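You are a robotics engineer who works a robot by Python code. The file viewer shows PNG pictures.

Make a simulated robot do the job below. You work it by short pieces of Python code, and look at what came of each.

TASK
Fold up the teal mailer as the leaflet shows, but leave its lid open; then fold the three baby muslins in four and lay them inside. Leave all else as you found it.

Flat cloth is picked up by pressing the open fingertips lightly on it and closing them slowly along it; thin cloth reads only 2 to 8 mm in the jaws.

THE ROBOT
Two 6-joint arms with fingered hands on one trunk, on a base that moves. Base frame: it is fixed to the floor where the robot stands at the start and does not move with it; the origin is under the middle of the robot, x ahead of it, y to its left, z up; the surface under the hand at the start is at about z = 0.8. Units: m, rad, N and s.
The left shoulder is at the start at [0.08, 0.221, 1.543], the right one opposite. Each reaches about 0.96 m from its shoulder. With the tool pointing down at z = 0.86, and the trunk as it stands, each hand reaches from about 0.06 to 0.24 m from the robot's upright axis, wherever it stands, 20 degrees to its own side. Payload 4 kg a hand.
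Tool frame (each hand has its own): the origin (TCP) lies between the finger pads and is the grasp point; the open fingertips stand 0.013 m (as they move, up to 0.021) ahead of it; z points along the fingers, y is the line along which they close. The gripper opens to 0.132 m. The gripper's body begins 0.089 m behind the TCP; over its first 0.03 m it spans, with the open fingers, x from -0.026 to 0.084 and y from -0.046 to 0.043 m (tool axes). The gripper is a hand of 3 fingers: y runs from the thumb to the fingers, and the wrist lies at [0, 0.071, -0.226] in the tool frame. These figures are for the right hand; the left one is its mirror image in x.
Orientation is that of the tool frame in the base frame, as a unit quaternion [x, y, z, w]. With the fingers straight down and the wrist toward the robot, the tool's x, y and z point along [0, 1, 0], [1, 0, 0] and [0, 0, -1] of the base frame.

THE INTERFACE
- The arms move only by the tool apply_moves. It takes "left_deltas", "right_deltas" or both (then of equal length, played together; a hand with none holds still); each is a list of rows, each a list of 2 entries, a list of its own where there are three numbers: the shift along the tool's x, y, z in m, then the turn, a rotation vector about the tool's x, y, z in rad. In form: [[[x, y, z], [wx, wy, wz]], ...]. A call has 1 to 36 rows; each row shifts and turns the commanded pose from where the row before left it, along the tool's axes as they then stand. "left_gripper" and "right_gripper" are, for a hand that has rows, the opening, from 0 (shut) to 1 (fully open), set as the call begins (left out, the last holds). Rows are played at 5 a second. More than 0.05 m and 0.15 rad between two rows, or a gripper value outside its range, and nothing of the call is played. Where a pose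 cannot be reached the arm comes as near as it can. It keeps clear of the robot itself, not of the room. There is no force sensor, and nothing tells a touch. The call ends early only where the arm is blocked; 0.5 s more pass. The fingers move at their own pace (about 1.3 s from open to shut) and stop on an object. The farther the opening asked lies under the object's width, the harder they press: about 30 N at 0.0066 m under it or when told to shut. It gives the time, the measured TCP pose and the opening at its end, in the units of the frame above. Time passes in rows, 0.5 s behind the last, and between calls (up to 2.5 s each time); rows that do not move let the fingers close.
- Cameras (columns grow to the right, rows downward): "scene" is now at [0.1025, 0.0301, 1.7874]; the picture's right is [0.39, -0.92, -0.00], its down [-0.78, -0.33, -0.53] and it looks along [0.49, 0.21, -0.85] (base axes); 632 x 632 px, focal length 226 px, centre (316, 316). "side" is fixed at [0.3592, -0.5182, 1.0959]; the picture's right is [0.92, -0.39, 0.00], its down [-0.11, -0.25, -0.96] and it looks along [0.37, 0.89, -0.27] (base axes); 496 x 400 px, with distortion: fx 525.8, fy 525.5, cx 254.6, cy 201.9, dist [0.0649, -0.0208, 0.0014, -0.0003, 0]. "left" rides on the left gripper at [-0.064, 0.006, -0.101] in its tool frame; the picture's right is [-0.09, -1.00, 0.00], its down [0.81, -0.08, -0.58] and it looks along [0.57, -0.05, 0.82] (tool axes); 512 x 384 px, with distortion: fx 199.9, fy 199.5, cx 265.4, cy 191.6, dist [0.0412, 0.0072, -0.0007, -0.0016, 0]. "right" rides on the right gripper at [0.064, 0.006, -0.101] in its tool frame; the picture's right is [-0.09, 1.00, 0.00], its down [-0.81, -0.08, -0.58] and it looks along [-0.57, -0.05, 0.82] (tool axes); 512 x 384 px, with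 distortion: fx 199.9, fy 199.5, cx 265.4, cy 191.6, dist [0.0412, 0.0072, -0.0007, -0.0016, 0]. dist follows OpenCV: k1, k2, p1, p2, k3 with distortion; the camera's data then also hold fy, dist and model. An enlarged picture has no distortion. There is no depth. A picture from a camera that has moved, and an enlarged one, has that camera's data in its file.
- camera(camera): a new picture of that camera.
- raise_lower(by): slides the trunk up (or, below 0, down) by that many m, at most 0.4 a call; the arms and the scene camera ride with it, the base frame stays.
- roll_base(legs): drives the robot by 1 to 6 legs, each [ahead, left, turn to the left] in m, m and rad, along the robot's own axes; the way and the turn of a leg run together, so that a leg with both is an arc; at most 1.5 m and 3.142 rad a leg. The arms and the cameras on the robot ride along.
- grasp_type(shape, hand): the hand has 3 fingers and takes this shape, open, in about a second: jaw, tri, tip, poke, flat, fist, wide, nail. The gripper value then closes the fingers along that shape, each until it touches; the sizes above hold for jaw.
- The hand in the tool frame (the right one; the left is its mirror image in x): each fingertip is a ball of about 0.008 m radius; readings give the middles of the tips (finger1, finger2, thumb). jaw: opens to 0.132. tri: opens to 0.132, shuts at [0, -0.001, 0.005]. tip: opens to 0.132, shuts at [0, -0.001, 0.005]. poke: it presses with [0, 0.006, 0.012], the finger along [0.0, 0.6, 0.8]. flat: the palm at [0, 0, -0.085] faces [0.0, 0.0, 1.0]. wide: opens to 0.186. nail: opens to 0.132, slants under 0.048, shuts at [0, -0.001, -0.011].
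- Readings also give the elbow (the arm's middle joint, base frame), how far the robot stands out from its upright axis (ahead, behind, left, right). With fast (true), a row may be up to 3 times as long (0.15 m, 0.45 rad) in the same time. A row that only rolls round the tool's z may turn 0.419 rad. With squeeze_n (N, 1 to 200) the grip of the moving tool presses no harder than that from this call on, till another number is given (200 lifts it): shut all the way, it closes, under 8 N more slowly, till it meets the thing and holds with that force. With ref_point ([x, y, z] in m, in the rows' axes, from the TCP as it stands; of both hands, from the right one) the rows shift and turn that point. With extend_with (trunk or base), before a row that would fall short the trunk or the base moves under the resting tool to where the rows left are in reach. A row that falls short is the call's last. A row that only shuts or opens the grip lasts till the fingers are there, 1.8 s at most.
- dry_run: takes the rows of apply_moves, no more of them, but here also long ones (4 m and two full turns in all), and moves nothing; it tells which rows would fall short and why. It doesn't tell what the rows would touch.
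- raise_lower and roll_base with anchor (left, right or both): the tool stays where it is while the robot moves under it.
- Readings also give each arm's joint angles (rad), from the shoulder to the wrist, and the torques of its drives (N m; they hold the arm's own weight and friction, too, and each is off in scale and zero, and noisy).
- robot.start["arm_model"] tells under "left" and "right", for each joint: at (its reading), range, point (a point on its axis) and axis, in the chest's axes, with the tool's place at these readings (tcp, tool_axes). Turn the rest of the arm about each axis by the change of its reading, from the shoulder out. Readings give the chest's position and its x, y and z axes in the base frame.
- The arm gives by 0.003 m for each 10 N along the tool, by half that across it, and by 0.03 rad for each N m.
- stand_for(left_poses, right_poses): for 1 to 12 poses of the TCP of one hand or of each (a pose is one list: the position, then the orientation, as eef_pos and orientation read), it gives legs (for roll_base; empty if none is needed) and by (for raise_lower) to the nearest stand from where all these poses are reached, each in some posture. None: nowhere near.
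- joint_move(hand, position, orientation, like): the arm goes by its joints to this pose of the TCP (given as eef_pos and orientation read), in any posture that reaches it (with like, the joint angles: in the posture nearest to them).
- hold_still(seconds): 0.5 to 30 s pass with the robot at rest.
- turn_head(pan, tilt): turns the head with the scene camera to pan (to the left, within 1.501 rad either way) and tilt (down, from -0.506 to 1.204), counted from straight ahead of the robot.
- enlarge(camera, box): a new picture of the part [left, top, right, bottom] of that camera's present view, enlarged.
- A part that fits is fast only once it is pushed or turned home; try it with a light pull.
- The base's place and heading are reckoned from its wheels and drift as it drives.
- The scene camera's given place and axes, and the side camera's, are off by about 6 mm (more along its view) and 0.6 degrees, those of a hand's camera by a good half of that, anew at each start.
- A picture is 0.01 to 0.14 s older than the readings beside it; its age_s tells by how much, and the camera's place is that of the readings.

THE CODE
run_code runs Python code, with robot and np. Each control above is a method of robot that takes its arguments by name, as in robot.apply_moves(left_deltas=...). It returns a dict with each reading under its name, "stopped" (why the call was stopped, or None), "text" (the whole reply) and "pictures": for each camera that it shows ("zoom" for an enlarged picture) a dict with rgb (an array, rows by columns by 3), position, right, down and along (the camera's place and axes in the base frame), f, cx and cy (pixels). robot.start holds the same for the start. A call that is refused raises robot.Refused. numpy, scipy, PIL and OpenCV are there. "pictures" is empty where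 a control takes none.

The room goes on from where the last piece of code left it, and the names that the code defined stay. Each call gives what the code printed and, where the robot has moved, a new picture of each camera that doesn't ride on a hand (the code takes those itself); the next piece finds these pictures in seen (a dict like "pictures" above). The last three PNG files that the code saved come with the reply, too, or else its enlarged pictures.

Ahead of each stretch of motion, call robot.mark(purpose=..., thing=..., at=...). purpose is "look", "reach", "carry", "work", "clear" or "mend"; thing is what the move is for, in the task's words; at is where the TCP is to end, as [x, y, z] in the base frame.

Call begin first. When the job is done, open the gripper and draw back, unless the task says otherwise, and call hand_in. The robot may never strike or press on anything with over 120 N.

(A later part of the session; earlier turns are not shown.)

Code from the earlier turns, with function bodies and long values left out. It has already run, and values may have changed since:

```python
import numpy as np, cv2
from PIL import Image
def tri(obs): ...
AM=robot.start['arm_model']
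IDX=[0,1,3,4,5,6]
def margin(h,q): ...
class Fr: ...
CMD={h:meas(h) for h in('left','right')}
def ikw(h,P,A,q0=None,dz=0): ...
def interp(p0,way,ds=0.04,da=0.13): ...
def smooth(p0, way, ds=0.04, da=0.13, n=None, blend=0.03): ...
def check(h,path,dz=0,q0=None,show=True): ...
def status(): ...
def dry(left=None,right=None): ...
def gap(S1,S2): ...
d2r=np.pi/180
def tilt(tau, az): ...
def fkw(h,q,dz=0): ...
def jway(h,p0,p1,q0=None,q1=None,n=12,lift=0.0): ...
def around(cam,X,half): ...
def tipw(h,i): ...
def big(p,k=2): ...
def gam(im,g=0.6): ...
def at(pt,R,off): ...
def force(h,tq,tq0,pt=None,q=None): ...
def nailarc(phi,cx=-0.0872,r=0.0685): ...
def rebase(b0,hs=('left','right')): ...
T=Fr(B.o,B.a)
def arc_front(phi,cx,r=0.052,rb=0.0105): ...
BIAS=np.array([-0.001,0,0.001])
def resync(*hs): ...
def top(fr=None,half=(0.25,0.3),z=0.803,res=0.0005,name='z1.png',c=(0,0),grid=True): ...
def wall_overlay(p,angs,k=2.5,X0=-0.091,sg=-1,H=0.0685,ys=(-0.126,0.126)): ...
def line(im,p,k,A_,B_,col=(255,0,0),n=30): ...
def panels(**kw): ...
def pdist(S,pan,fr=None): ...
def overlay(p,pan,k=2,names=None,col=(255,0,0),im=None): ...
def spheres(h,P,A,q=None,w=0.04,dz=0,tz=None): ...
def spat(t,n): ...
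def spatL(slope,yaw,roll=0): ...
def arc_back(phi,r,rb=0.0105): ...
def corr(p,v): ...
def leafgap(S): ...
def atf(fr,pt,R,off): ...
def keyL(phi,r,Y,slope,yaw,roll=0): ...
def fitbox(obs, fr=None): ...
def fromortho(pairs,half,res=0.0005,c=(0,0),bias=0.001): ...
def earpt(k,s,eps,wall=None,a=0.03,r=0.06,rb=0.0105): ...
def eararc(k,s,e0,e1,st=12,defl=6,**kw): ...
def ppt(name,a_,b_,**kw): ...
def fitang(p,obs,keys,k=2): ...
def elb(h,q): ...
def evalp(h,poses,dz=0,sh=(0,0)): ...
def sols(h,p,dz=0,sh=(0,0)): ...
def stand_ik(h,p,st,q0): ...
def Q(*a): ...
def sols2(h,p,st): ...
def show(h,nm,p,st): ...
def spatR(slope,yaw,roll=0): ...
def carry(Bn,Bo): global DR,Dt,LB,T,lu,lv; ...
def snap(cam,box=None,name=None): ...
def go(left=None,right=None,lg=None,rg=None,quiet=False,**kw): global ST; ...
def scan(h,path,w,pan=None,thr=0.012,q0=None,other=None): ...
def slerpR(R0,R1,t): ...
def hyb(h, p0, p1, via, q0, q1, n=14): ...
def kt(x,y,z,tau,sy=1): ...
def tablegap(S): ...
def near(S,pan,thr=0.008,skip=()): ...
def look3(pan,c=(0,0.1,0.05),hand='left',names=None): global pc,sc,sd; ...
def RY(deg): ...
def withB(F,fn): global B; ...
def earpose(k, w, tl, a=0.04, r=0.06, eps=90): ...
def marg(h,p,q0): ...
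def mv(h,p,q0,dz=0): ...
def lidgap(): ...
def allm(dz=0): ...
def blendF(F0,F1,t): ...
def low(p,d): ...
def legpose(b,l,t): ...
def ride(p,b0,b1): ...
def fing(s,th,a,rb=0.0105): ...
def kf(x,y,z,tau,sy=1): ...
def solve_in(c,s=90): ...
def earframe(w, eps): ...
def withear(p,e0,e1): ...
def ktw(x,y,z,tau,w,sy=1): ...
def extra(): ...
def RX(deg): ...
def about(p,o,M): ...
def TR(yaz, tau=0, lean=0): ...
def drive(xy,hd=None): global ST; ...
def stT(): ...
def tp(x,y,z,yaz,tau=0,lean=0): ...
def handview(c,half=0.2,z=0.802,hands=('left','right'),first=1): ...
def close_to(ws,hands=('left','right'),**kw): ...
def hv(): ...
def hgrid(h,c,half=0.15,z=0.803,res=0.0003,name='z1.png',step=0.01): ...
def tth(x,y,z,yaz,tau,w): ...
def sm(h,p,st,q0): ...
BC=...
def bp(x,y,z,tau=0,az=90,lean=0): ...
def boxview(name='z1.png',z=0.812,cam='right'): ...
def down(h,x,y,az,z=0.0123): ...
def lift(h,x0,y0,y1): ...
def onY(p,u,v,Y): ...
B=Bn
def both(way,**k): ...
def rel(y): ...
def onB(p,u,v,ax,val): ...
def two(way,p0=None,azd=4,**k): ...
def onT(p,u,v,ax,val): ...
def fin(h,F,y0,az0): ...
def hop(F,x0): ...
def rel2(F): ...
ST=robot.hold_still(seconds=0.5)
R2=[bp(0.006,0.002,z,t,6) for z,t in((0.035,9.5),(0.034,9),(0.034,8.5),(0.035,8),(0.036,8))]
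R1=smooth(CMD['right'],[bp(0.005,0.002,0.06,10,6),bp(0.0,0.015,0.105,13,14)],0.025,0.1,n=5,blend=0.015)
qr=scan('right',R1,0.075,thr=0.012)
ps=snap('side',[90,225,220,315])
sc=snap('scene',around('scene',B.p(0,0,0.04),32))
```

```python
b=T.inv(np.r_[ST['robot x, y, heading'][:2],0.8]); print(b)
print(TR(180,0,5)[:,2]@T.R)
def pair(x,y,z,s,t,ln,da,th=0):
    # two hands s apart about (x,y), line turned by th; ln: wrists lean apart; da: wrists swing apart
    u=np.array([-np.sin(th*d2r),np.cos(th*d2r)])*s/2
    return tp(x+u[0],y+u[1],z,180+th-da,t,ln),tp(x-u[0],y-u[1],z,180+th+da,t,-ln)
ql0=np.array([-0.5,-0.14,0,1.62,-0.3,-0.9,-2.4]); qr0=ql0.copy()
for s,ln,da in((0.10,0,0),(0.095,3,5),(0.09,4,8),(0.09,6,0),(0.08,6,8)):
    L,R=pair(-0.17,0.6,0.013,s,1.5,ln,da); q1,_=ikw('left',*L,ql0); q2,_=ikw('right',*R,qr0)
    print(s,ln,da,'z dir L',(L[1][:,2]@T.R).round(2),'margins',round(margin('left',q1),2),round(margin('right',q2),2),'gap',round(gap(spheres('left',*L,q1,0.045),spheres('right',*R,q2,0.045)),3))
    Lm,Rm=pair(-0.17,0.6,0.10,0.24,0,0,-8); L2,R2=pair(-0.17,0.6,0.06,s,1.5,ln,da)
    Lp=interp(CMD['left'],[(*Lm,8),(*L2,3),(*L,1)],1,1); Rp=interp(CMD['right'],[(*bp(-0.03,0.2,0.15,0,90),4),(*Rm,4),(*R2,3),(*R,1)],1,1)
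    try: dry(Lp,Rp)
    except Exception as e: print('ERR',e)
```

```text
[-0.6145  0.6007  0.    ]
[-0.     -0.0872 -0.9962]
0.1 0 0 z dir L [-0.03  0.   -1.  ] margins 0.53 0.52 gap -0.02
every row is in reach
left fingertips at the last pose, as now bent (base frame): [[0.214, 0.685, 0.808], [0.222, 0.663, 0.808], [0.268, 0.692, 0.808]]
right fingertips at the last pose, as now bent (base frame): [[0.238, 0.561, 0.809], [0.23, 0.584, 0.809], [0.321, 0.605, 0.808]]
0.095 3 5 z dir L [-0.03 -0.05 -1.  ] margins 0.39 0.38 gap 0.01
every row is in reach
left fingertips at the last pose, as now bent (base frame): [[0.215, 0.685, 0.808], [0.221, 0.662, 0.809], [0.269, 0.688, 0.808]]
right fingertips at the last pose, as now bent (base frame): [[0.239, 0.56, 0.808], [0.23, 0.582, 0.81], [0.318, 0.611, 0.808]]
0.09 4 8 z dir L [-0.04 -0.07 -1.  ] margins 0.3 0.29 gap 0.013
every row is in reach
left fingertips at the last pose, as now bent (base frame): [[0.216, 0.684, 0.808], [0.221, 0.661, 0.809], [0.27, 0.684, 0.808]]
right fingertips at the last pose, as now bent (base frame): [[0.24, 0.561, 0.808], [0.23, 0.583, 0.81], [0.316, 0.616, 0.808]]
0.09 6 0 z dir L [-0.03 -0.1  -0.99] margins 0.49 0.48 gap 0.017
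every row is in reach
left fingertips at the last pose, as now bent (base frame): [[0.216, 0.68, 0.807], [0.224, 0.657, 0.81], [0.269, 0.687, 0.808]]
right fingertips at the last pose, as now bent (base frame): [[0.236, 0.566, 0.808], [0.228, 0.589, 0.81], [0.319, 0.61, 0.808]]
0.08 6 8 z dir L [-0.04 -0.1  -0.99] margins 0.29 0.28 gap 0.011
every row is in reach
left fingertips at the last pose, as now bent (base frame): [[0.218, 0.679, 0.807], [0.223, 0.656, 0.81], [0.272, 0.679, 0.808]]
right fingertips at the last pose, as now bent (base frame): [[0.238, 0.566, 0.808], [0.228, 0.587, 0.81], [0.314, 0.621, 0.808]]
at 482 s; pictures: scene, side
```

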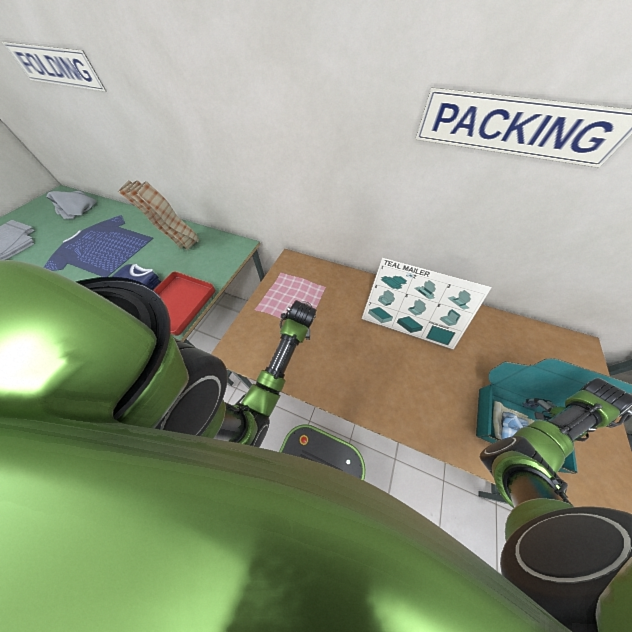

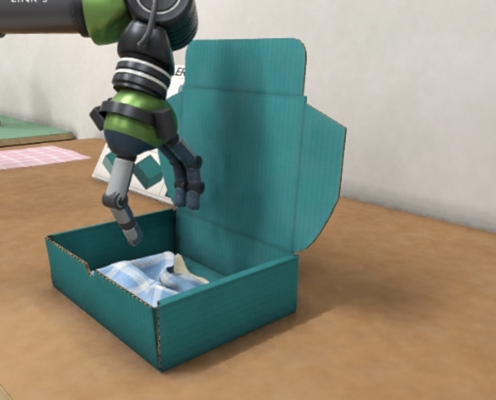

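```python
pr0=snap('right',around('right',B.p(-0.005,-0.025,0.03),70)); Image.fromarray(gam(big(pr0,2),0.9)).save('z1.png')
L,R=pair(-0.17,0.6,0.06,0.02,1.5,0,0); Lm,Rm=pair(-0.17,0.6,0.10,0.24,0,0,-8)
dry(interp(CMD['left'],[(*Lm,8),(*L,3)],1,1),interp(CMD['right'],[(*bp(-0.03,0.2,0.15,0,90),4),(*Rm,4),(*R,3)],1,1))
```

```text
left hand would fall short: row 11 (row 11: the arm would meet the other arm; short by 0.03 m and 0.035 rad; another posture of the arm reaches the last pose; with extend_with the robot looks for a place from which the rows are in reach)
right hand would fall short: row 11 (row 11: the arm would meet the other arm; short by 0.03 m and 0.035 rad; another posture of the arm reaches the last pose; with extend_with the robot looks for a place from which the rows are in reach)
left fingertips at the last pose, as now bent (base frame): [[0.228, 0.648, 0.855], [0.236, 0.625, 0.855], [0.282, 0.655, 0.855]]
right fingertips at the last pose, as now bent (base frame): [[0.224, 0.599, 0.856], [0.216, 0.621, 0.856], [0.307, 0.643, 0.855]]
at 482 s; pictures: scene, side, z1.png
```

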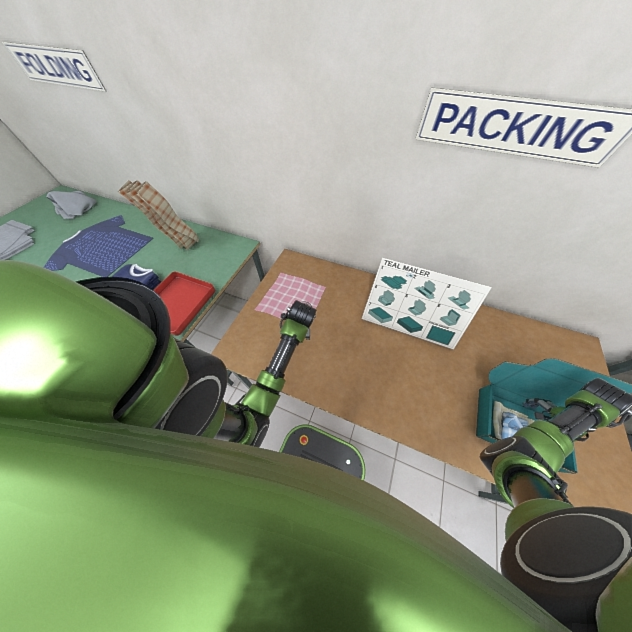

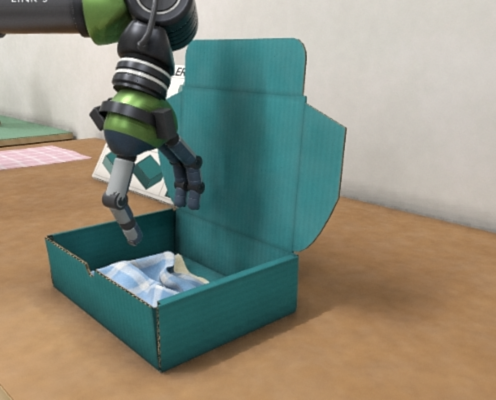

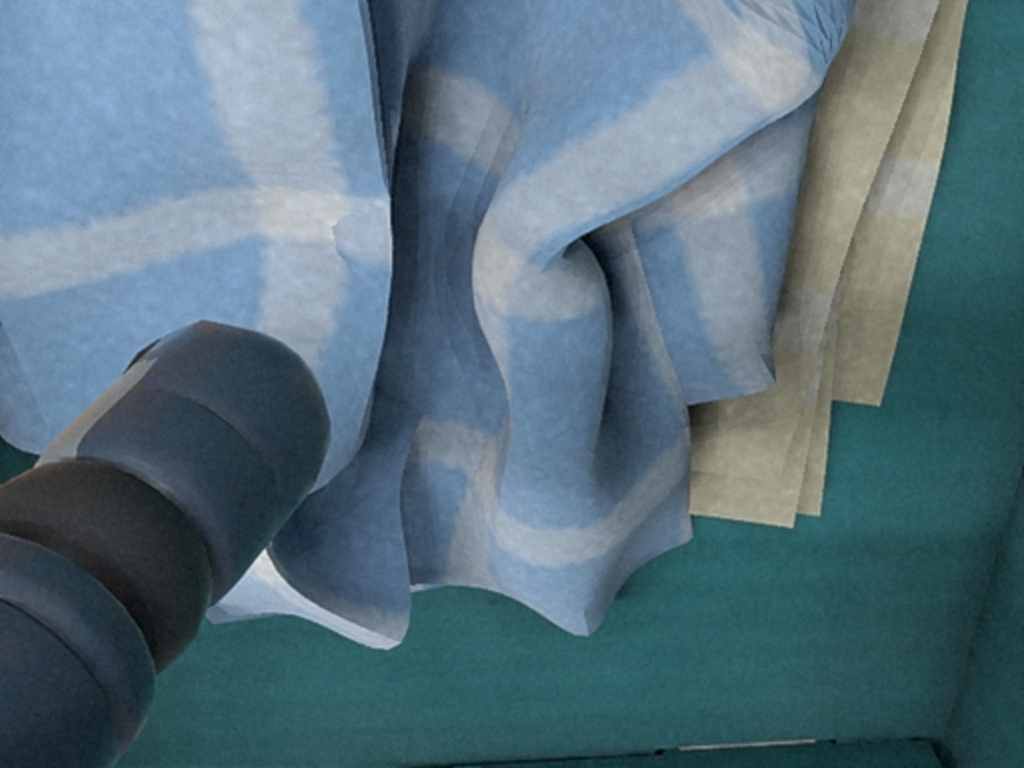

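```python
for nm,a_,b_ in[('x2',(300,210),(425,505)),('x1',(265,565),(528,528)),('kink',(490,270),(560,440)),('peak',(775,60),(600,290))]:
    X,e=tri([(pr0,a_[0]/2,a_[1]/2),(ps,b_[0]/2,b_[1]/2)]); print(nm,B.inv(X).round(3),np.round(e,1))
for nm,u,v in[('crest end',400,645),('corner',210,615),('crest',385,300),('crest b',335,480)]:
    print(nm,[onB(pr0,u/2,v/2,2,z).tolist() for z in(0.025,0.035,0.045)])
X,e=tri([(pr0,400/2,645/2),(ps,700/2,572/2)]); print(B.inv(X).round(3),e)
```

```text
x2 [-0.034 -0.     0.028] [4.3 3.2]
x1 [-0.04  -0.043  0.042] [11.2  9.7]
kink [-0.011 -0.005  0.034] [5.  3.9]
peak [0.019 0.027 0.042] [6.6 4.5]
crest end [[-0.019, -0.073, 0.025], [-0.019, -0.065, 0.035], [-0.02, -0.057, 0.045]]
corner [[-0.046, -0.066, 0.025], [-0.045, -0.059, 0.035], [-0.044, -0.051, 0.045]]
crest [[-0.022, -0.014, 0.025], [-0.023, -0.01, 0.035], [-0.023, -0.005, 0.045]]
crest b [[-0.029, -0.043, 0.025], [-0.029, -0.036, 0.035], [-0.029, -0.03, 0.045]]
[-0.022 -0.062  0.036] [10.859429694475724, 10.518439360089934]
at 482 s; pictures: none, as the robot has not moved
```

```python
robot.mark(purpose='mend',thing='blue baby muslin (take it out by a corner to refold it flat)',at=[float(v) for v in B.p(-0.037,-0.045,0.04)])
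R1=smooth(CMD['right'],[bp(-0.022,-0.02,0.10,5,55),bp(-0.036,-0.043,0.075,0,92)],0.03,0.14,blend=0.015)
qr=scan('right',R1,0.04,thr=0.012)
assert all(min(d for d,i in pdist(spheres('right',P,A,q,0.03),panels()).values())>0.006 for (P,A),q in zip(R1,qr))
go(right=R1,rg=0.026/0.132,quiet=True); status()
pr1=snap('right',around('right',B.p(-0.035,-0.04,0.035),80)); Image.fromarray(gam(big(pr1,2),0.9)).save('z1.png')
ps=snap('side',[110,215,240,315]); Image.fromarray(big(ps,2)).save('z2.png')
```

```text
right rows 11 err 0.0000 margin 0.17 jump 0.13 q end [ 0.77  0.36  1.19 -0.55 -1.09 -2.21]
left tcp [-0.0146  0.8512  0.1204] off mm [ 0.7 -1.9  1.4] rot [ 0.    -0.003 -0.001] w 0.0353
   tips [[-0.0436, 0.8513, 0.1158], [-0.0332, 0.8298, 0.1149], [0.0099, 0.8623, 0.1167]] tool [[-0.0121, 0.0263, 0.0045], [0.0117, 0.0258, 0.0054], [0.0001, -0.0269, 0.0038]]
   q [-0.005, -0.105, 0.0, 1.906, -0.281, -1.155, -2.705] tq [-0.91, 8.42, -0.08, 7.46, -0.26, 0.44, -0.19]
right tcp [-0.0338 -0.0439  0.0753] off mm [ 1.2 -0.9  1.3] rot [-0.002  0.     0.005] w 0.0267
   tips [[-0.0459, -0.0239, 0.0705], [-0.0225, -0.0222, 0.0696], [-0.0329, -0.0654, 0.0713]] tool [[0.0113, 0.0205, 0.0048], [-0.0121, 0.0213, 0.0057], [0.0, -0.0215, 0.004]]
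   q [0.777, 0.356, 0.0, 1.204, -0.538, -1.084, -2.222] tq [-0.18, 16.44, -1.15, 7.31, -0.41, 0.42, -0.15]
t 484.9 stopped None chest [-0.1536, 0.4841, 1.4821] [-0.1583, 0.4809, 0.351]
at 485 s; pictures: scene, side, z1.png, z2.png
```

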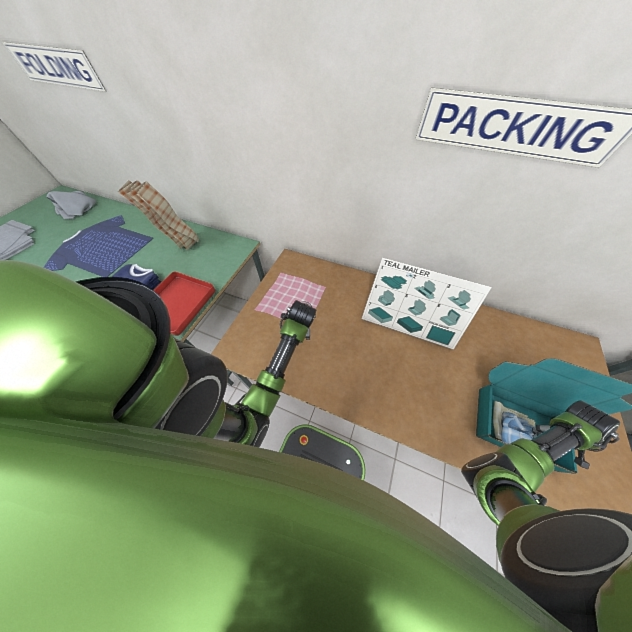

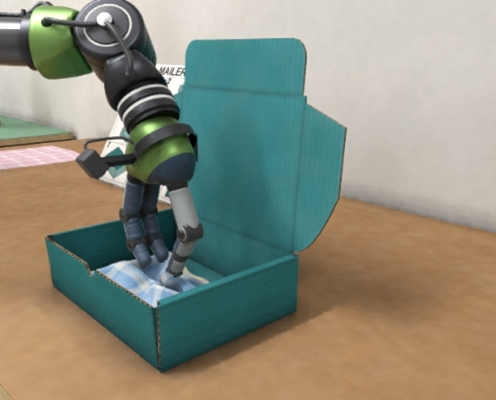

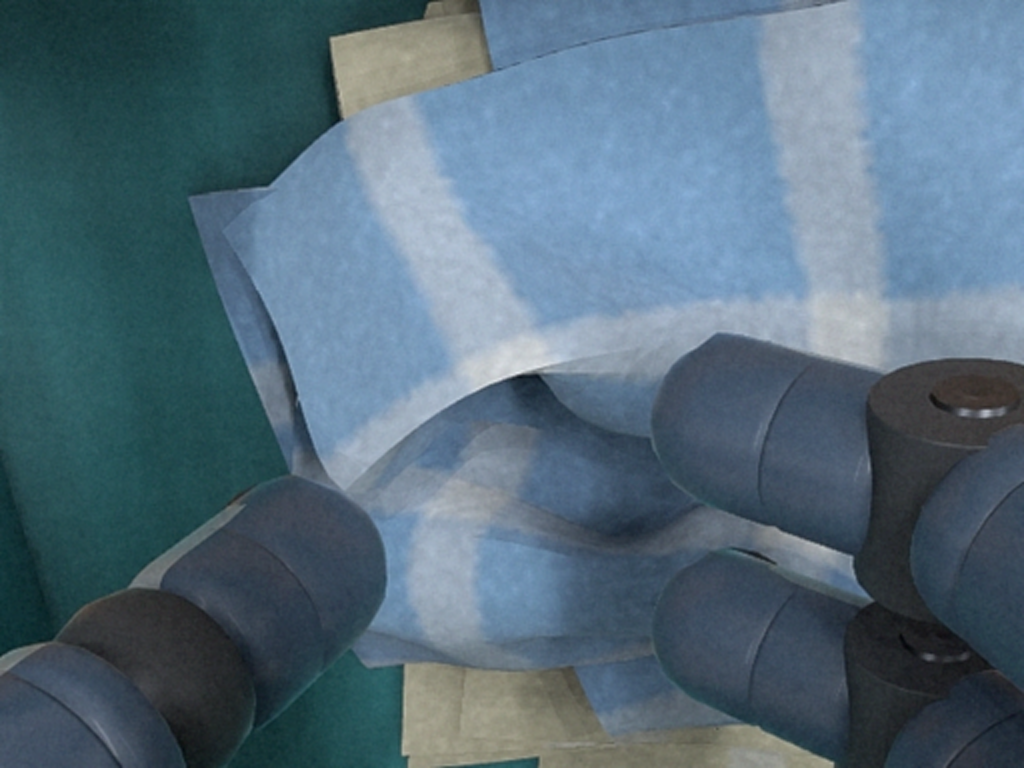

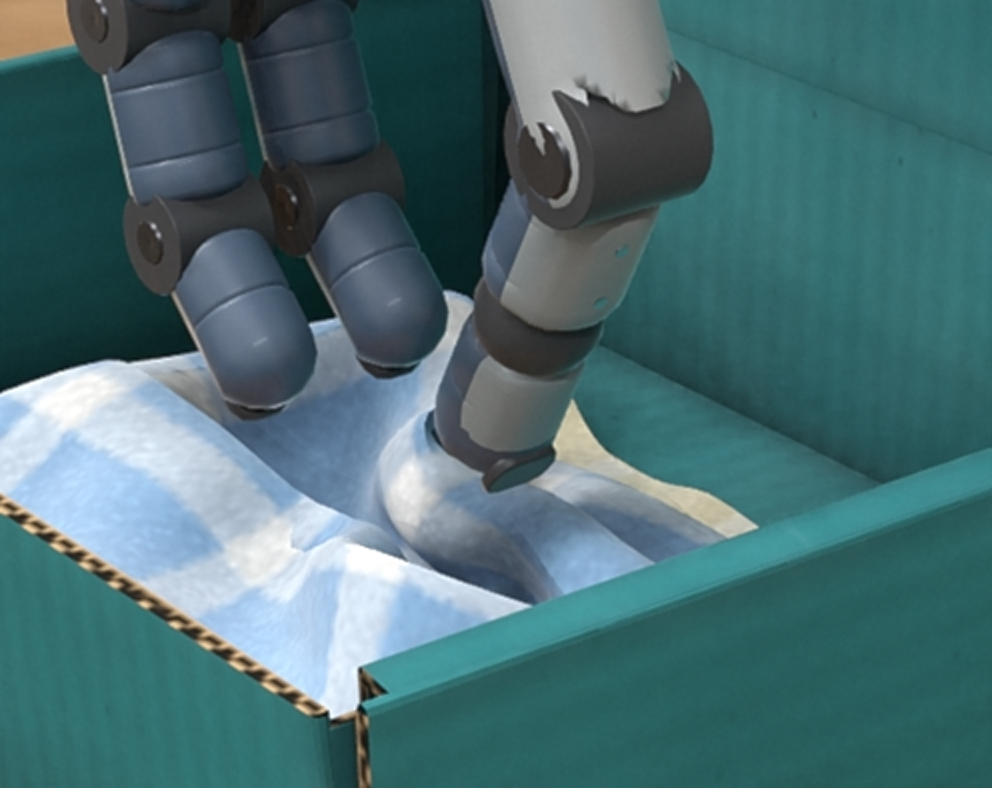

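```python
for nm,obs in[('x1',[(pr1,510,358),(pr0,265,565),(ps,365,568)]),('x1b',[(pr1,510,358),(ps,365,568)]),('end',[(pr1,338,485),(pr0,400,645)]),('x2',[(pr1,845,330),(pr0,300,210),(ps,250,550)])]:
    X,e=tri([(p_,u/2,v/2) for p_,u,v in obs]); print(nm,B.inv(X).round(3),np.round(e,1))
for nm,u,v in[('corner',225,232),('yellow corner',332,38),('inner',190,197)]:
    print(nm,[onB(pr1,u/2,v/2,2,z).tolist() for z in(0.01,0.02,0.03)])
```

```text
x1 [-0.041 -0.042  0.042] [ 6.3 16.8 10.8]
x1b [-0.042 -0.04   0.041] [4.9 3.6]
end [-0.021 -0.064  0.035] [7.6 6.6]
x2 [-0.036  0.     0.027] [ 3.3 13.9  8.3]
corner [[-0.047, -0.077, 0.01], [-0.05, -0.074, 0.02], [-0.053, -0.072, 0.03]]
yellow corner [[-0.069, -0.06, 0.01], [-0.071, -0.059, 0.02], [-0.073, -0.058, 0.03]]
inner [[-0.052, -0.08, 0.01], [-0.054, -0.078, 0.02], [-0.057, -0.075, 0.03]]
at 485 s; pictures: none, as the robot has not moved
```

```python
R1=smooth(CMD['right'],[bp(-0.035,-0.049,0.056,0,56),bp(-0.035,-0.05,0.035,0,50)],0.015,0.14,blend=0.008)
qr=scan('right',R1,0.026,thr=0.012)
assert all(min(d for d,i in pdist(spheres('right',P,A,q,0.026),panels()).values())>0.005 for (P,A),q in zip(R1,qr))
go(right=R1,quiet=True)
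Image.fromarray(big(snap('right',[165,90,365,240]),2)).save('z1.png')
go(right=[CMD['right']]*5,rg=0,squeeze_n=30,quiet=True); status()
Image.fromarray(big(snap('right',[165,90,365,240]),2)).save('z2.png')
ps=snap('side',[110,215,240,315]); Image.fromarray(big(ps,2)).save('z3.png')
```

```text
right rows 7 err 0.0000 margin 0.64 jump 0.15 q end [ 0.74  0.6   0.67 -0.72 -1.34 -1.39]
left tcp [-0.0147  0.8511  0.1205] off mm [ 0.6 -2.   1.5] rot [ 0.    -0.003 -0.001] w 0.0353
   tips [[-0.0437, 0.8512, 0.1159], [-0.0333, 0.8298, 0.115], [0.0098, 0.8622, 0.1168]] tool [[-0.0121, 0.0263, 0.0045], [0.0117, 0.0258, 0.0054], [0.0001, -0.0269, 0.0038]]
   q [-0.005, -0.106, 0.0, 1.908, -0.281, -1.155, -2.705] tq [-0.4, 8.35, 0.39, 7.16, -0.23, 0.44, -0.15]
right tcp [-0.0334 -0.0513  0.0346] off mm [ 0.6 -1.4  0.6] rot [ 0.005 -0.003  0.004] w 0.0
   tips [[-0.0391, -0.0401, 0.0279], [-0.0191, -0.0529, 0.0289], [-0.0376, -0.0572, 0.0288]] tool [[0.0116, 0.0049, 0.0067], [-0.0119, 0.0079, 0.0057], [-0.0005, -0.0072, 0.0058]]
   q [0.75, 0.593, 0.0, 0.698, -0.716, -1.337, -1.41] tq [-0.51, 20.07, -1.56, 6.06, -0.57, -0.09, -0.1]
t 488.4 stopped None chest [-0.1533, 0.484, 1.4821] [-0.1583, 0.4809, 0.351]
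at 489 s; pictures: scene, side, z1.png, z2.png, z3.png
```

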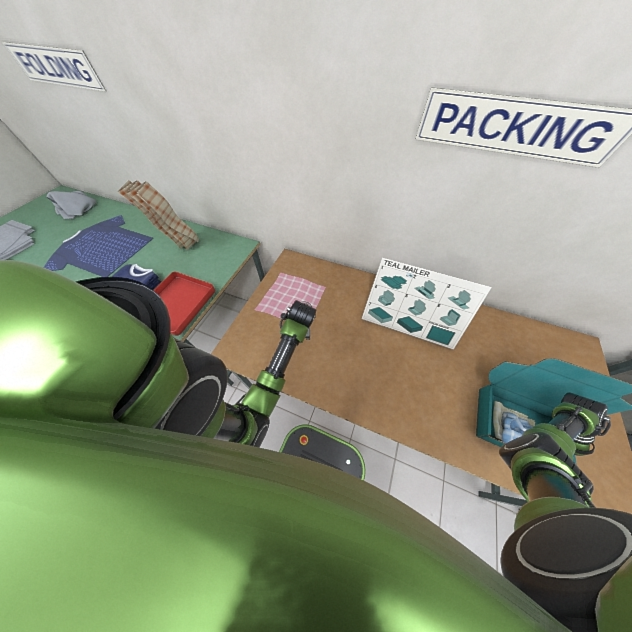

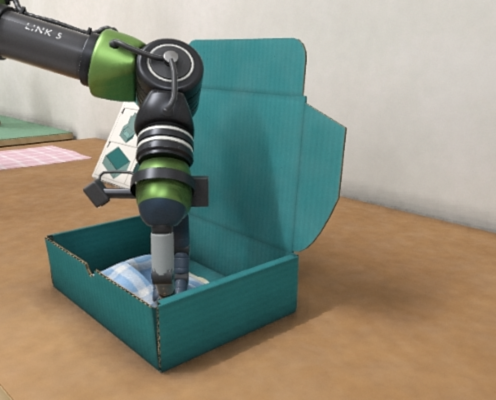

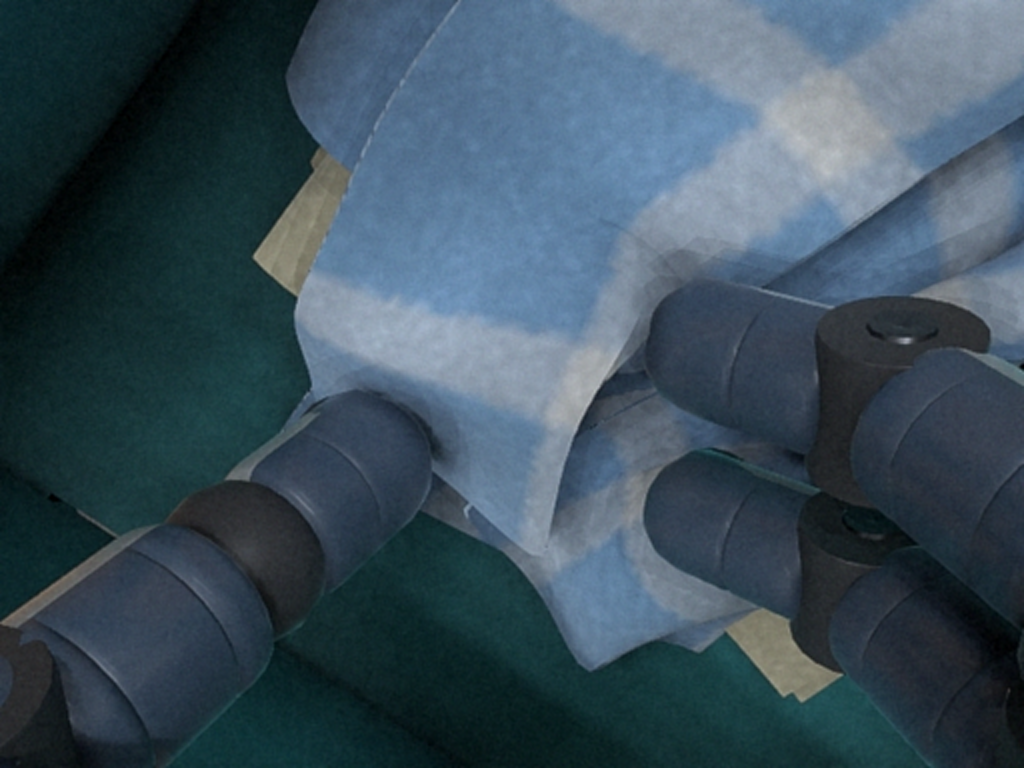

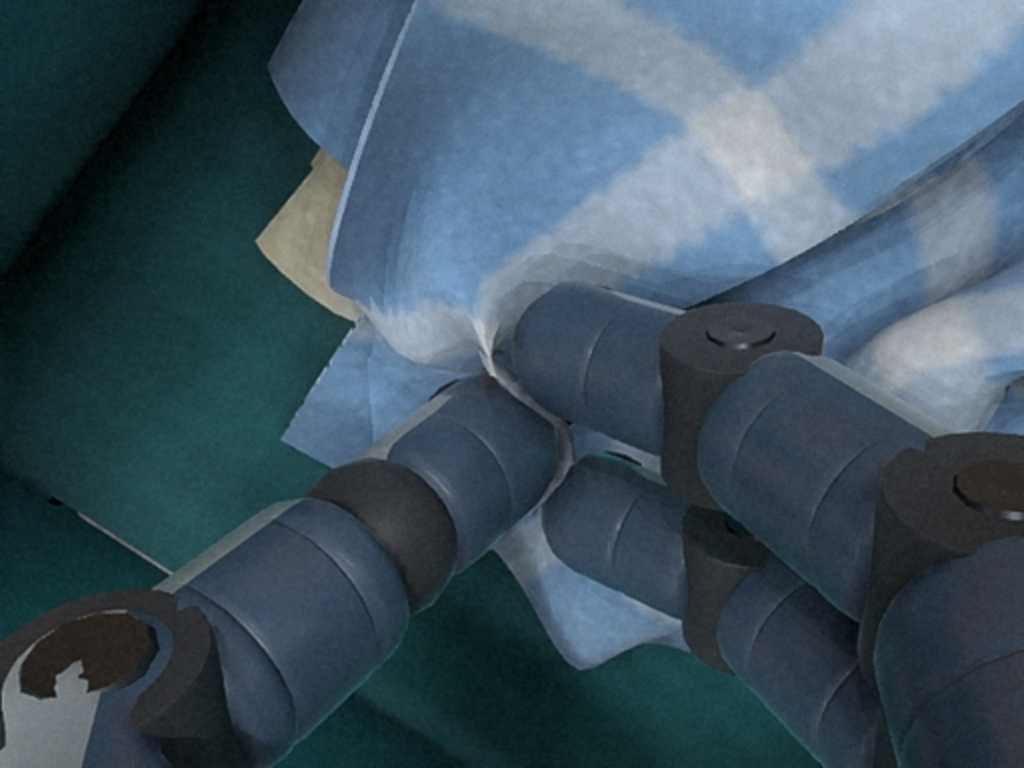

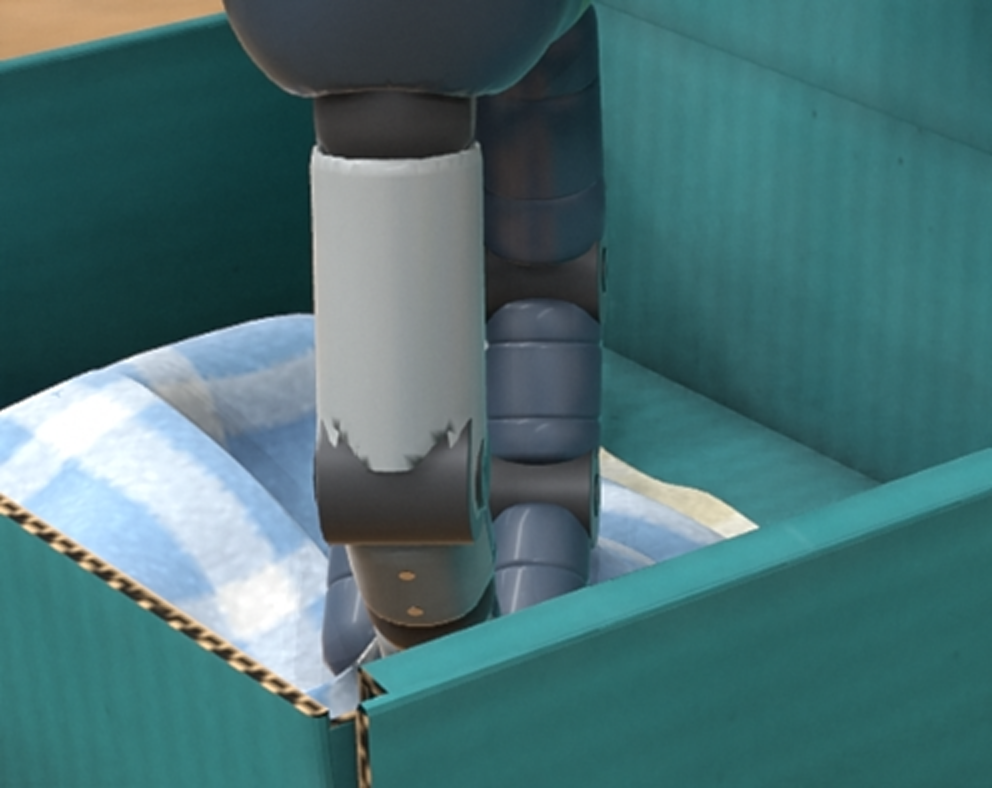

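```python
import inspect
status()
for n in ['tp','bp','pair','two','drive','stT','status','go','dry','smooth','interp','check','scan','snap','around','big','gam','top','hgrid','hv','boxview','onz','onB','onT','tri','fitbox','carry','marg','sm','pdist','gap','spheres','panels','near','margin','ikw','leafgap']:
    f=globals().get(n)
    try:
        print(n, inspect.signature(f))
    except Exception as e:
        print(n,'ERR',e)
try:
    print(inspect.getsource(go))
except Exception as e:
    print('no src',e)
print(type(T), [a for a in dir(T) if not a.startswith('_')])
print(BC)
```

```text
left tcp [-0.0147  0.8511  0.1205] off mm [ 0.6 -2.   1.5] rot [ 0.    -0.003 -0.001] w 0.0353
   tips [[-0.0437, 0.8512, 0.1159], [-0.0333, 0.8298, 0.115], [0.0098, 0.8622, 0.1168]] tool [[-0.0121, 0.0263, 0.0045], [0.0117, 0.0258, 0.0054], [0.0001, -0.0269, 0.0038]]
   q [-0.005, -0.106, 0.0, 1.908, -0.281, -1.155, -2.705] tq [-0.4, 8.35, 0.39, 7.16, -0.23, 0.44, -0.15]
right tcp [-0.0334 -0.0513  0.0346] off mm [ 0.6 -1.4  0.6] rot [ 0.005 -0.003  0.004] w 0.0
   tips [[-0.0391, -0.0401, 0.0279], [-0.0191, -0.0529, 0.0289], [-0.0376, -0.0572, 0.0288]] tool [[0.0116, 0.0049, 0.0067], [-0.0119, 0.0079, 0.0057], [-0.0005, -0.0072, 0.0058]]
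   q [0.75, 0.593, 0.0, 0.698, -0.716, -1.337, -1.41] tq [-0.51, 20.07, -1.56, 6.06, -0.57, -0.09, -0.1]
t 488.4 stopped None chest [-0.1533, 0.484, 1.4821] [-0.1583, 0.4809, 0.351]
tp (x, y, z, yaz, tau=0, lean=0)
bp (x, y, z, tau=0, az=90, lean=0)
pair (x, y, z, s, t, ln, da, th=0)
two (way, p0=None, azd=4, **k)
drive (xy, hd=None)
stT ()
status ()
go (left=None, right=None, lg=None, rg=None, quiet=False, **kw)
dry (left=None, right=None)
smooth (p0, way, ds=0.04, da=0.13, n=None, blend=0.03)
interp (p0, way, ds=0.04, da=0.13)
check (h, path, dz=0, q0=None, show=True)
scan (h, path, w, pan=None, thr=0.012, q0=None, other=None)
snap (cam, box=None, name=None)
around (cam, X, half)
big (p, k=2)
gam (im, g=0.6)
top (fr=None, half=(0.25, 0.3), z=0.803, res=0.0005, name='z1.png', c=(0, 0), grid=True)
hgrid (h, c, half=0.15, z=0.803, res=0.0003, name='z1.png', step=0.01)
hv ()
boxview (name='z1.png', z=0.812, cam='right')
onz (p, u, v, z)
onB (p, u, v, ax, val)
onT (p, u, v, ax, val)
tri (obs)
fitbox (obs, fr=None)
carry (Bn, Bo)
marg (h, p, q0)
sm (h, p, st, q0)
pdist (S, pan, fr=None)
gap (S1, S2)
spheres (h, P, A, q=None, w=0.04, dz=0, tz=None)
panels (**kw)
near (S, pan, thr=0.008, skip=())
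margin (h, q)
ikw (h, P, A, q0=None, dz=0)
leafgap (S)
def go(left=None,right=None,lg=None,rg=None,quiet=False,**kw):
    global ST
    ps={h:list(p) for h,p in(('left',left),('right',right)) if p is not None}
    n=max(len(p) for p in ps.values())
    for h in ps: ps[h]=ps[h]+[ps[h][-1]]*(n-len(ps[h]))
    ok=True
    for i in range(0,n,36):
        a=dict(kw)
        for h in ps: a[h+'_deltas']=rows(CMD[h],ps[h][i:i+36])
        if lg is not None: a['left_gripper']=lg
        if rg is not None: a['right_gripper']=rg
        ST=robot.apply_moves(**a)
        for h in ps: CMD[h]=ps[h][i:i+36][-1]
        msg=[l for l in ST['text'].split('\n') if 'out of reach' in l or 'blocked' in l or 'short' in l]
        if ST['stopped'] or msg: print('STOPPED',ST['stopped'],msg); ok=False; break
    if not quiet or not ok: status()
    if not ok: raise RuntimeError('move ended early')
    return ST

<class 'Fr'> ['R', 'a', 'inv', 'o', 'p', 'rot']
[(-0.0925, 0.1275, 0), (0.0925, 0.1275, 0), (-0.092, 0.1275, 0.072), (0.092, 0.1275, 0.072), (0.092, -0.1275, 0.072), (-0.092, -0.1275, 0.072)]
at 489 s; pictures: none, as the robot has not moved
```

```python
from PIL import Image
pb=snap('scene',around('scene',B.p(0,0,0.05),70))
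Image.fromarray(pb['rgb']).save('z1.png')
ps=snap('side')
Image.fromarray(ps['rgb']).save('z2.png')
pr=snap('right')
Image.fromarray(pr['rgb']).resize((1024,768)).save('z3.png')
print(T.o,T.a,B.o,B.a)
```

```text
[0.6278 0.1336 0.8   ] 0.3580018764026469 [0.5045 0.0841 0.8   ] 0.3297216066208725
at 489 s; pictures: z1.png, z2.png, z3.png
```

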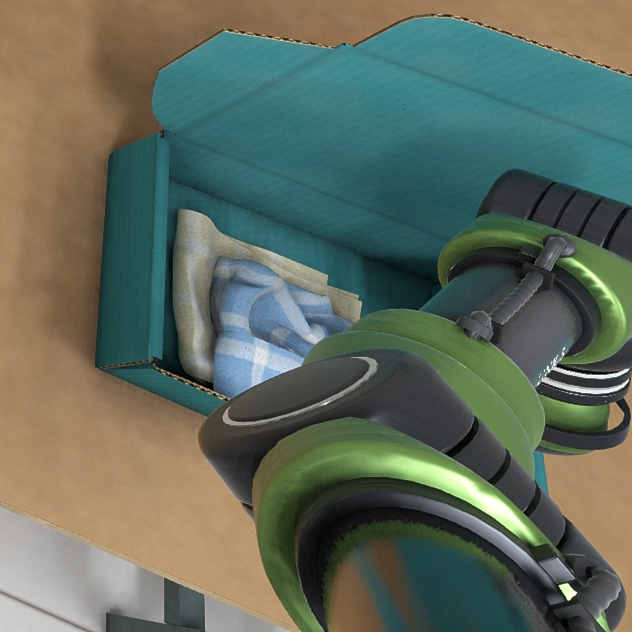

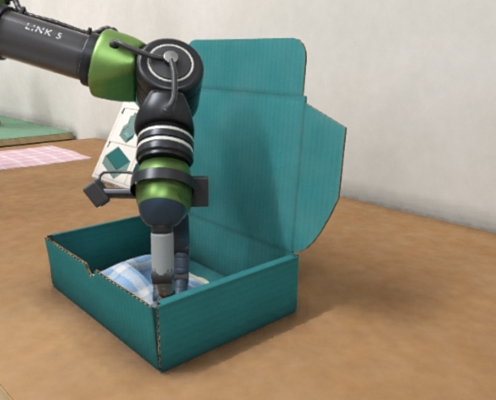

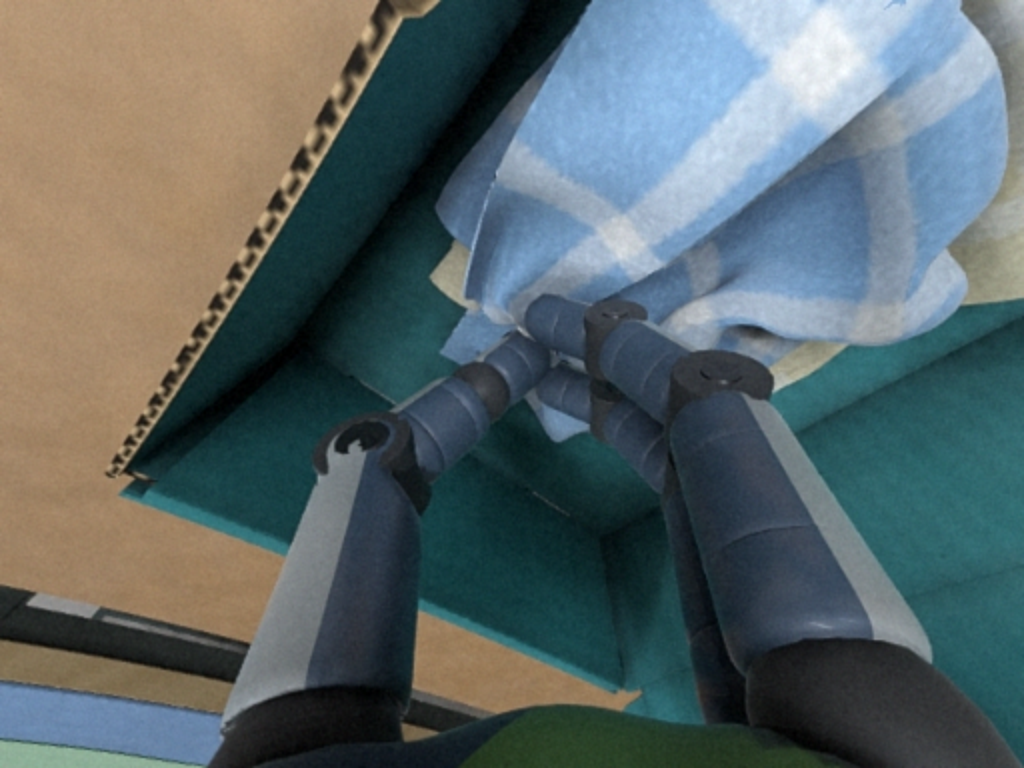

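```python
print(stT())
print(B.inv(CMD['right'][0]),T.inv(CMD['right'][0]),T.inv(CMD['left'][0]))
print([k for k in ST.keys()])
```

```text
l tcp [-0.1234  0.848   0.1205] off mm [ 0.6 -2.   1.5] rot [ 0.    -0.003 -0.001] w 0.0353 tips [[-0.1524, 0.8489, 0.1159], [-0.1426, 0.8272, 0.115], [-0.0986, 0.8584, 0.1168]]
   q [-0.005, -0.106, 0.0, 1.908, -0.281, -1.155, -2.705] tq [-0.4, 8.35, 0.39, 7.16, -0.23, 0.44, -0.15]
r tcp [-0.1676 -0.0536  0.0346] off mm [ 0.6 -1.4  0.6] rot [ 0.005 -0.003  0.004] w 0.0 tips [[-0.173, -0.0422, 0.0279], [-0.1534, -0.0555, 0.0289], [-0.1719, -0.0593, 0.0288]]
   q [0.75, 0.593, 0.0, 0.698, -0.716, -1.337, -1.41] tq [-0.51, 20.07, -1.56, 6.06, -0.57, -0.09, -0.1]
t 488.4 stopped None
None
[-0.034 -0.05   0.034] [-0.1682 -0.0522  0.034 ] [-0.124  0.85   0.119]
['stopped', 'text', 't', 'left_eef_pos', 'left_orientation', 'left_grip_width', 'left_shape', 'left_fingertips', 'left_joint angles', 'left_joint torques', 'left_elbow', 'right_eef_pos', 'right_orientation', 'right_grip_width', 'right_shape', 'right_fingertips', 'right_joint angles', 'right_joint torques', 'right_elbow', "right joints allow a turn about the tool's z of", 'trunk travel left (down, up)', 'robot x, y, heading', 'stands out', 'chest position', 'chest axes', 'head pan, tilt', 'pictures']
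at 489 s; pictures: none, as the robot has not moved
```

```python
w=[bp(-0.034,-0.05,0.06,0,50),bp(-0.030,-0.04,0.115,0,50)]
path=smooth(CMD['right'],w,ds=0.02)
scan('right',path,0.0)
robot.mark(purpose='mend',thing='blue muslin',at=w[-1][0].tolist())
go(right=path,quiet=True); stT()
pr=snap('right'); Image.fromarray(big(pr,2)).save('z1.png')
ps=snap('side',around('side',B.p(0,0,0.1),130)); Image.fromarray(big(ps,2)).save('z2.png')
```

```text
right rows 6 err 0.0000 margin 0.42 jump 0.09 q end [ 0.72  0.51  1.08 -0.7  -1.58 -1.58]
l tcp [-0.1234  0.8481  0.1205] off mm [ 0.6 -1.9  1.5] rot [ 0.    -0.003 -0.001] w 0.0353 tips [[-0.1523, 0.849, 0.1159], [-0.1426, 0.8273, 0.115], [-0.0986, 0.8585, 0.1168]]
   q [-0.005, -0.106, 0.0, 1.908, -0.281, -1.155, -2.704] tq [-0.91, 8.18, 0.12, 7.53, -0.27, 0.48, -0.17]
r tcp [-0.1624 -0.0428  0.1142] off mm [ 0.5 -0.5  0.2] rot [ 0.002 -0.004  0.004] w 0.0 tips [[-0.1692, -0.0311, 0.1087], [-0.1502, -0.0472, 0.1086], [-0.1657, -0.0466, 0.1104]]
   q [0.73, 0.501, 0.0, 1.094, -0.693, -1.581, -1.59] tq [-1.3, 19.67, -1.46, 7.14, -0.57, -0.13, -0.18]
t 490.5 stopped None
at 491 s; pictures: scene, side, z1.png, z2.png
```

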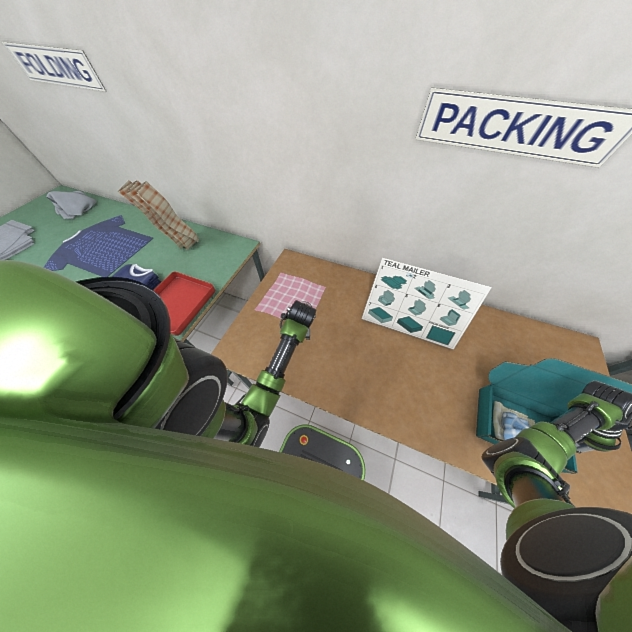

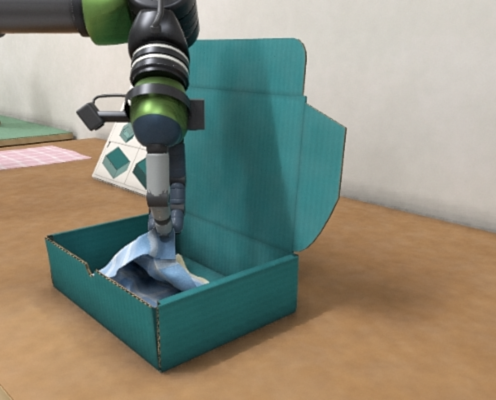

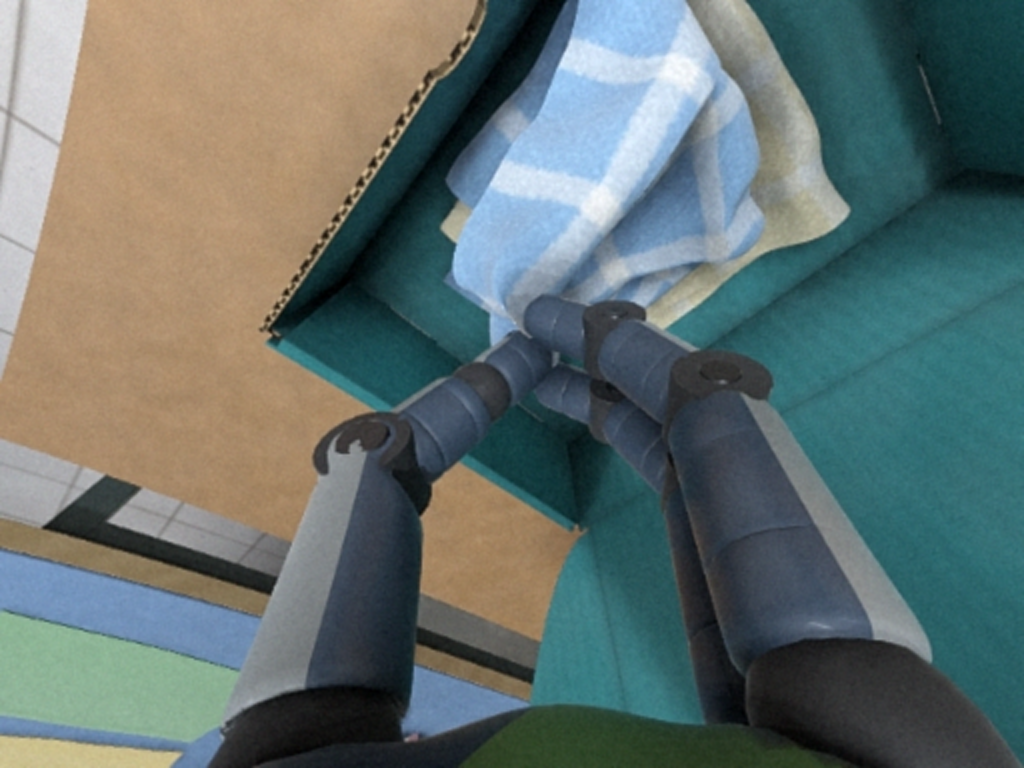

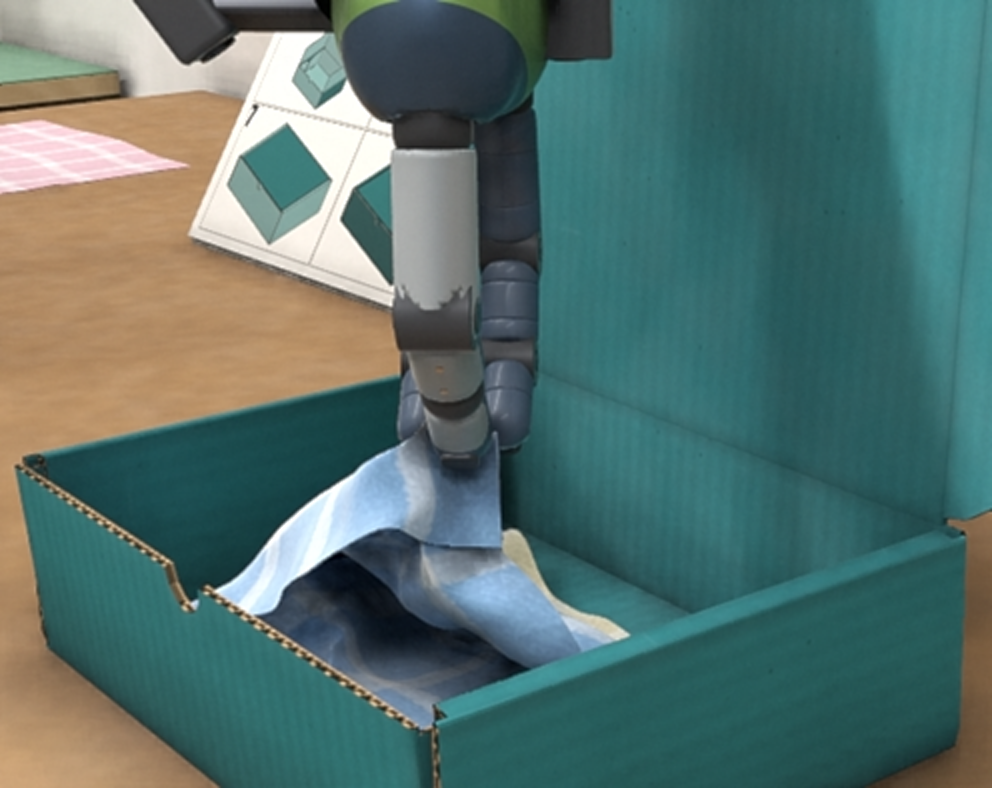

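```python
print(AM['right']['range'],AM['left']['range'],IDX,BIAS)
q0=np.array(ST['right_joint angles'])
for z in (0.2,0.3,0.38,0.45):
    for az in (50,90,135):
        print(z,az,[(t,ln,marg('right',bp(-0.03,0.0,z,t,az,ln),q0)) for t,ln in((0,0),(0,-20),(0,20),(0,-35),(0,35),(20,0),(-20,0),(-35,0))])
```

```text
[[-1.8675, 1.8675], [-1.15192, 2.16421], [0.0, 0.0], [0.03491, 2.56563], [-2.86234, 2.86234], [-2.00713, 2.00713], [-3.00197, 3.00197]] [[-1.8675, 1.8675], [-1.15192, 2.16421], [0.0, 0.0], [0.03491, 2.56563], [-2.86234, 2.86234], [-2.00713, 2.00713], [-3.00197, 3.00197]] [0, 1, 3, 4, 5, 6] [-0.001  0.     0.001]
0.2 50 [(0, 0, '0.17/0.41'), (0, -20, '0.39/0.34'), (0, 20, '0.06/0.48'), (0, -35, '0.61/0.29'), (0, 35, '0.00!/0.58'), (20, 0, '0.16/0.42'), (-20, 0, '0.18/0.41'), (-35, 0, '0.16/0.41')]
0.2 90 [(0, 0, '0.53/0.37'), (0, -20, '0.76/0.33'), (0, 20, '0.40/0.42'), (0, -35, '0.72/0.29'), (0, 35, '0.34/0.46'), (20, 0, '0.37/0.43'), (-20, 0, '0.71/0.33'), (-35, 0, '0.81/0.30')]
0.2 135 [(0, 0, '0.00!/0.36'), (0, -20, '0.00!/0.37'), (0, 20, '0.00!/0.36'), (0, -35, '0.00!/0.37'), (0, 35, '0.00!/0.35'), (20, 0, '0.00!/0.43'), (-20, 0, '0.00!/0.29'), (-35, 0, '0.00!/0.24')]
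0.3 50 [(0, 0, '0.00!/0.44'), (0, -20, '0.18/0.38'), (0, 20, '0.00!/0.49'), (0, -35, '0.40/0.32'), (0, 35, '0.00!/0.53'), (20, 0, '0.00!/0.45'), (-20, 0, '0.06/0.42'), (-35, 0, '0.10/0.42')]
0.3 90 [(0, 0, '0.31/0.41'), (0, -20, '0.50/0.36'), (0, 20, '0.21/0.44'), (0, -35, '0.52/0.32'), (0, 35, '0.18/0.46'), (20, 0, '0.13/0.46'), (-20, 0, '0.54/0.35'), (-35, 0, '0.69/0.32')]
0.3 135 [(0, 0, '0.00!/0.39'), (0, -20, '0.00!/0.40'), (0, 20, '0.00!/0.39'), (0, -35, '0.00!/0.40'), (0, 35, '0.00!/0.38'), (20, 0, '0.00!/0.46'), (-20, 0, '0.00!/0.32'), (-35, 0, '0.00!/0.26')]
0.38 50 [(0, 0, '0.00!/0.47'), (0, -20, '0.04/0.42'), (0, 20, '0.00!/0.51'), (0, -35, '0.23/0.37'), (0, 35, '0.00!/0.54'), (20, 0, '0.00!/0.49'), (-20, 0, '0.00!/0.45'), (-35, 0, '0.08/0.43')]
0.38 90 [(0, 0, '0.14/0.44'), (0, -20, '0.29/0.41'), (0, 20, '0.09/0.47'), (0, -35, '0.42/0.37'), (0, 35, '0.07/0.48'), (20, 0, '0.00!/0.49'), (-20, 0, '0.39/0.39'), (-35, 0, '0.57/0.35')]
0.38 135 [(0, 0, '0.00!/0.44'), (0, -20, '0.02/0.44'), (0, 20, '0.00!/0.43'), (0, -35, '0.09/0.43'), (0, 35, '0.00!/0.41'), (20, 0, '0.00!/0.49'), (-20, 0, '0.00!/0.37'), (-35, 0, '0.00!/0.30')]
0.45 50 [(0, 0, '0.00!/0.50'), (0, -20, '0.00!/0.46'), (0, 20, '0.00!/0.53'), (0, -35, '0.09/0.41'), (0, 35, '0.00!/0.56'), (20, 0, '0.00!/0.52'), (-20, 0, '0.00!/0.48'), (-35, 0, '0.06/0.46')]
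0.45 90 [(0, 0, '0.01/0.48'), (0, -20, '0.12/0.45'), (0, 20, '0.00!/0.50'), (0, -35, '0.28/0.42'), (0, 35, '0.00/0.50'), (20, 0, '0.00!/0.52'), (-20, 0, '0.28/0.43'), (-35, 0, '0.46/0.39')]
0.45 135 [(0, 0, '0.00!/0.48'), (0, -20, '0.08/0.48'), (0, 20, '0.00!/0.46'), (0, -35, '0.19/0.47'), (0, 35, '0.00!/0.45'), (20, 0, '0.00!/0.52'), (-20, 0, '0.00!/0.42'), (-35, 0, '0.00!/0.35')]
at 491 s; pictures: none, as the robot has not moved
```

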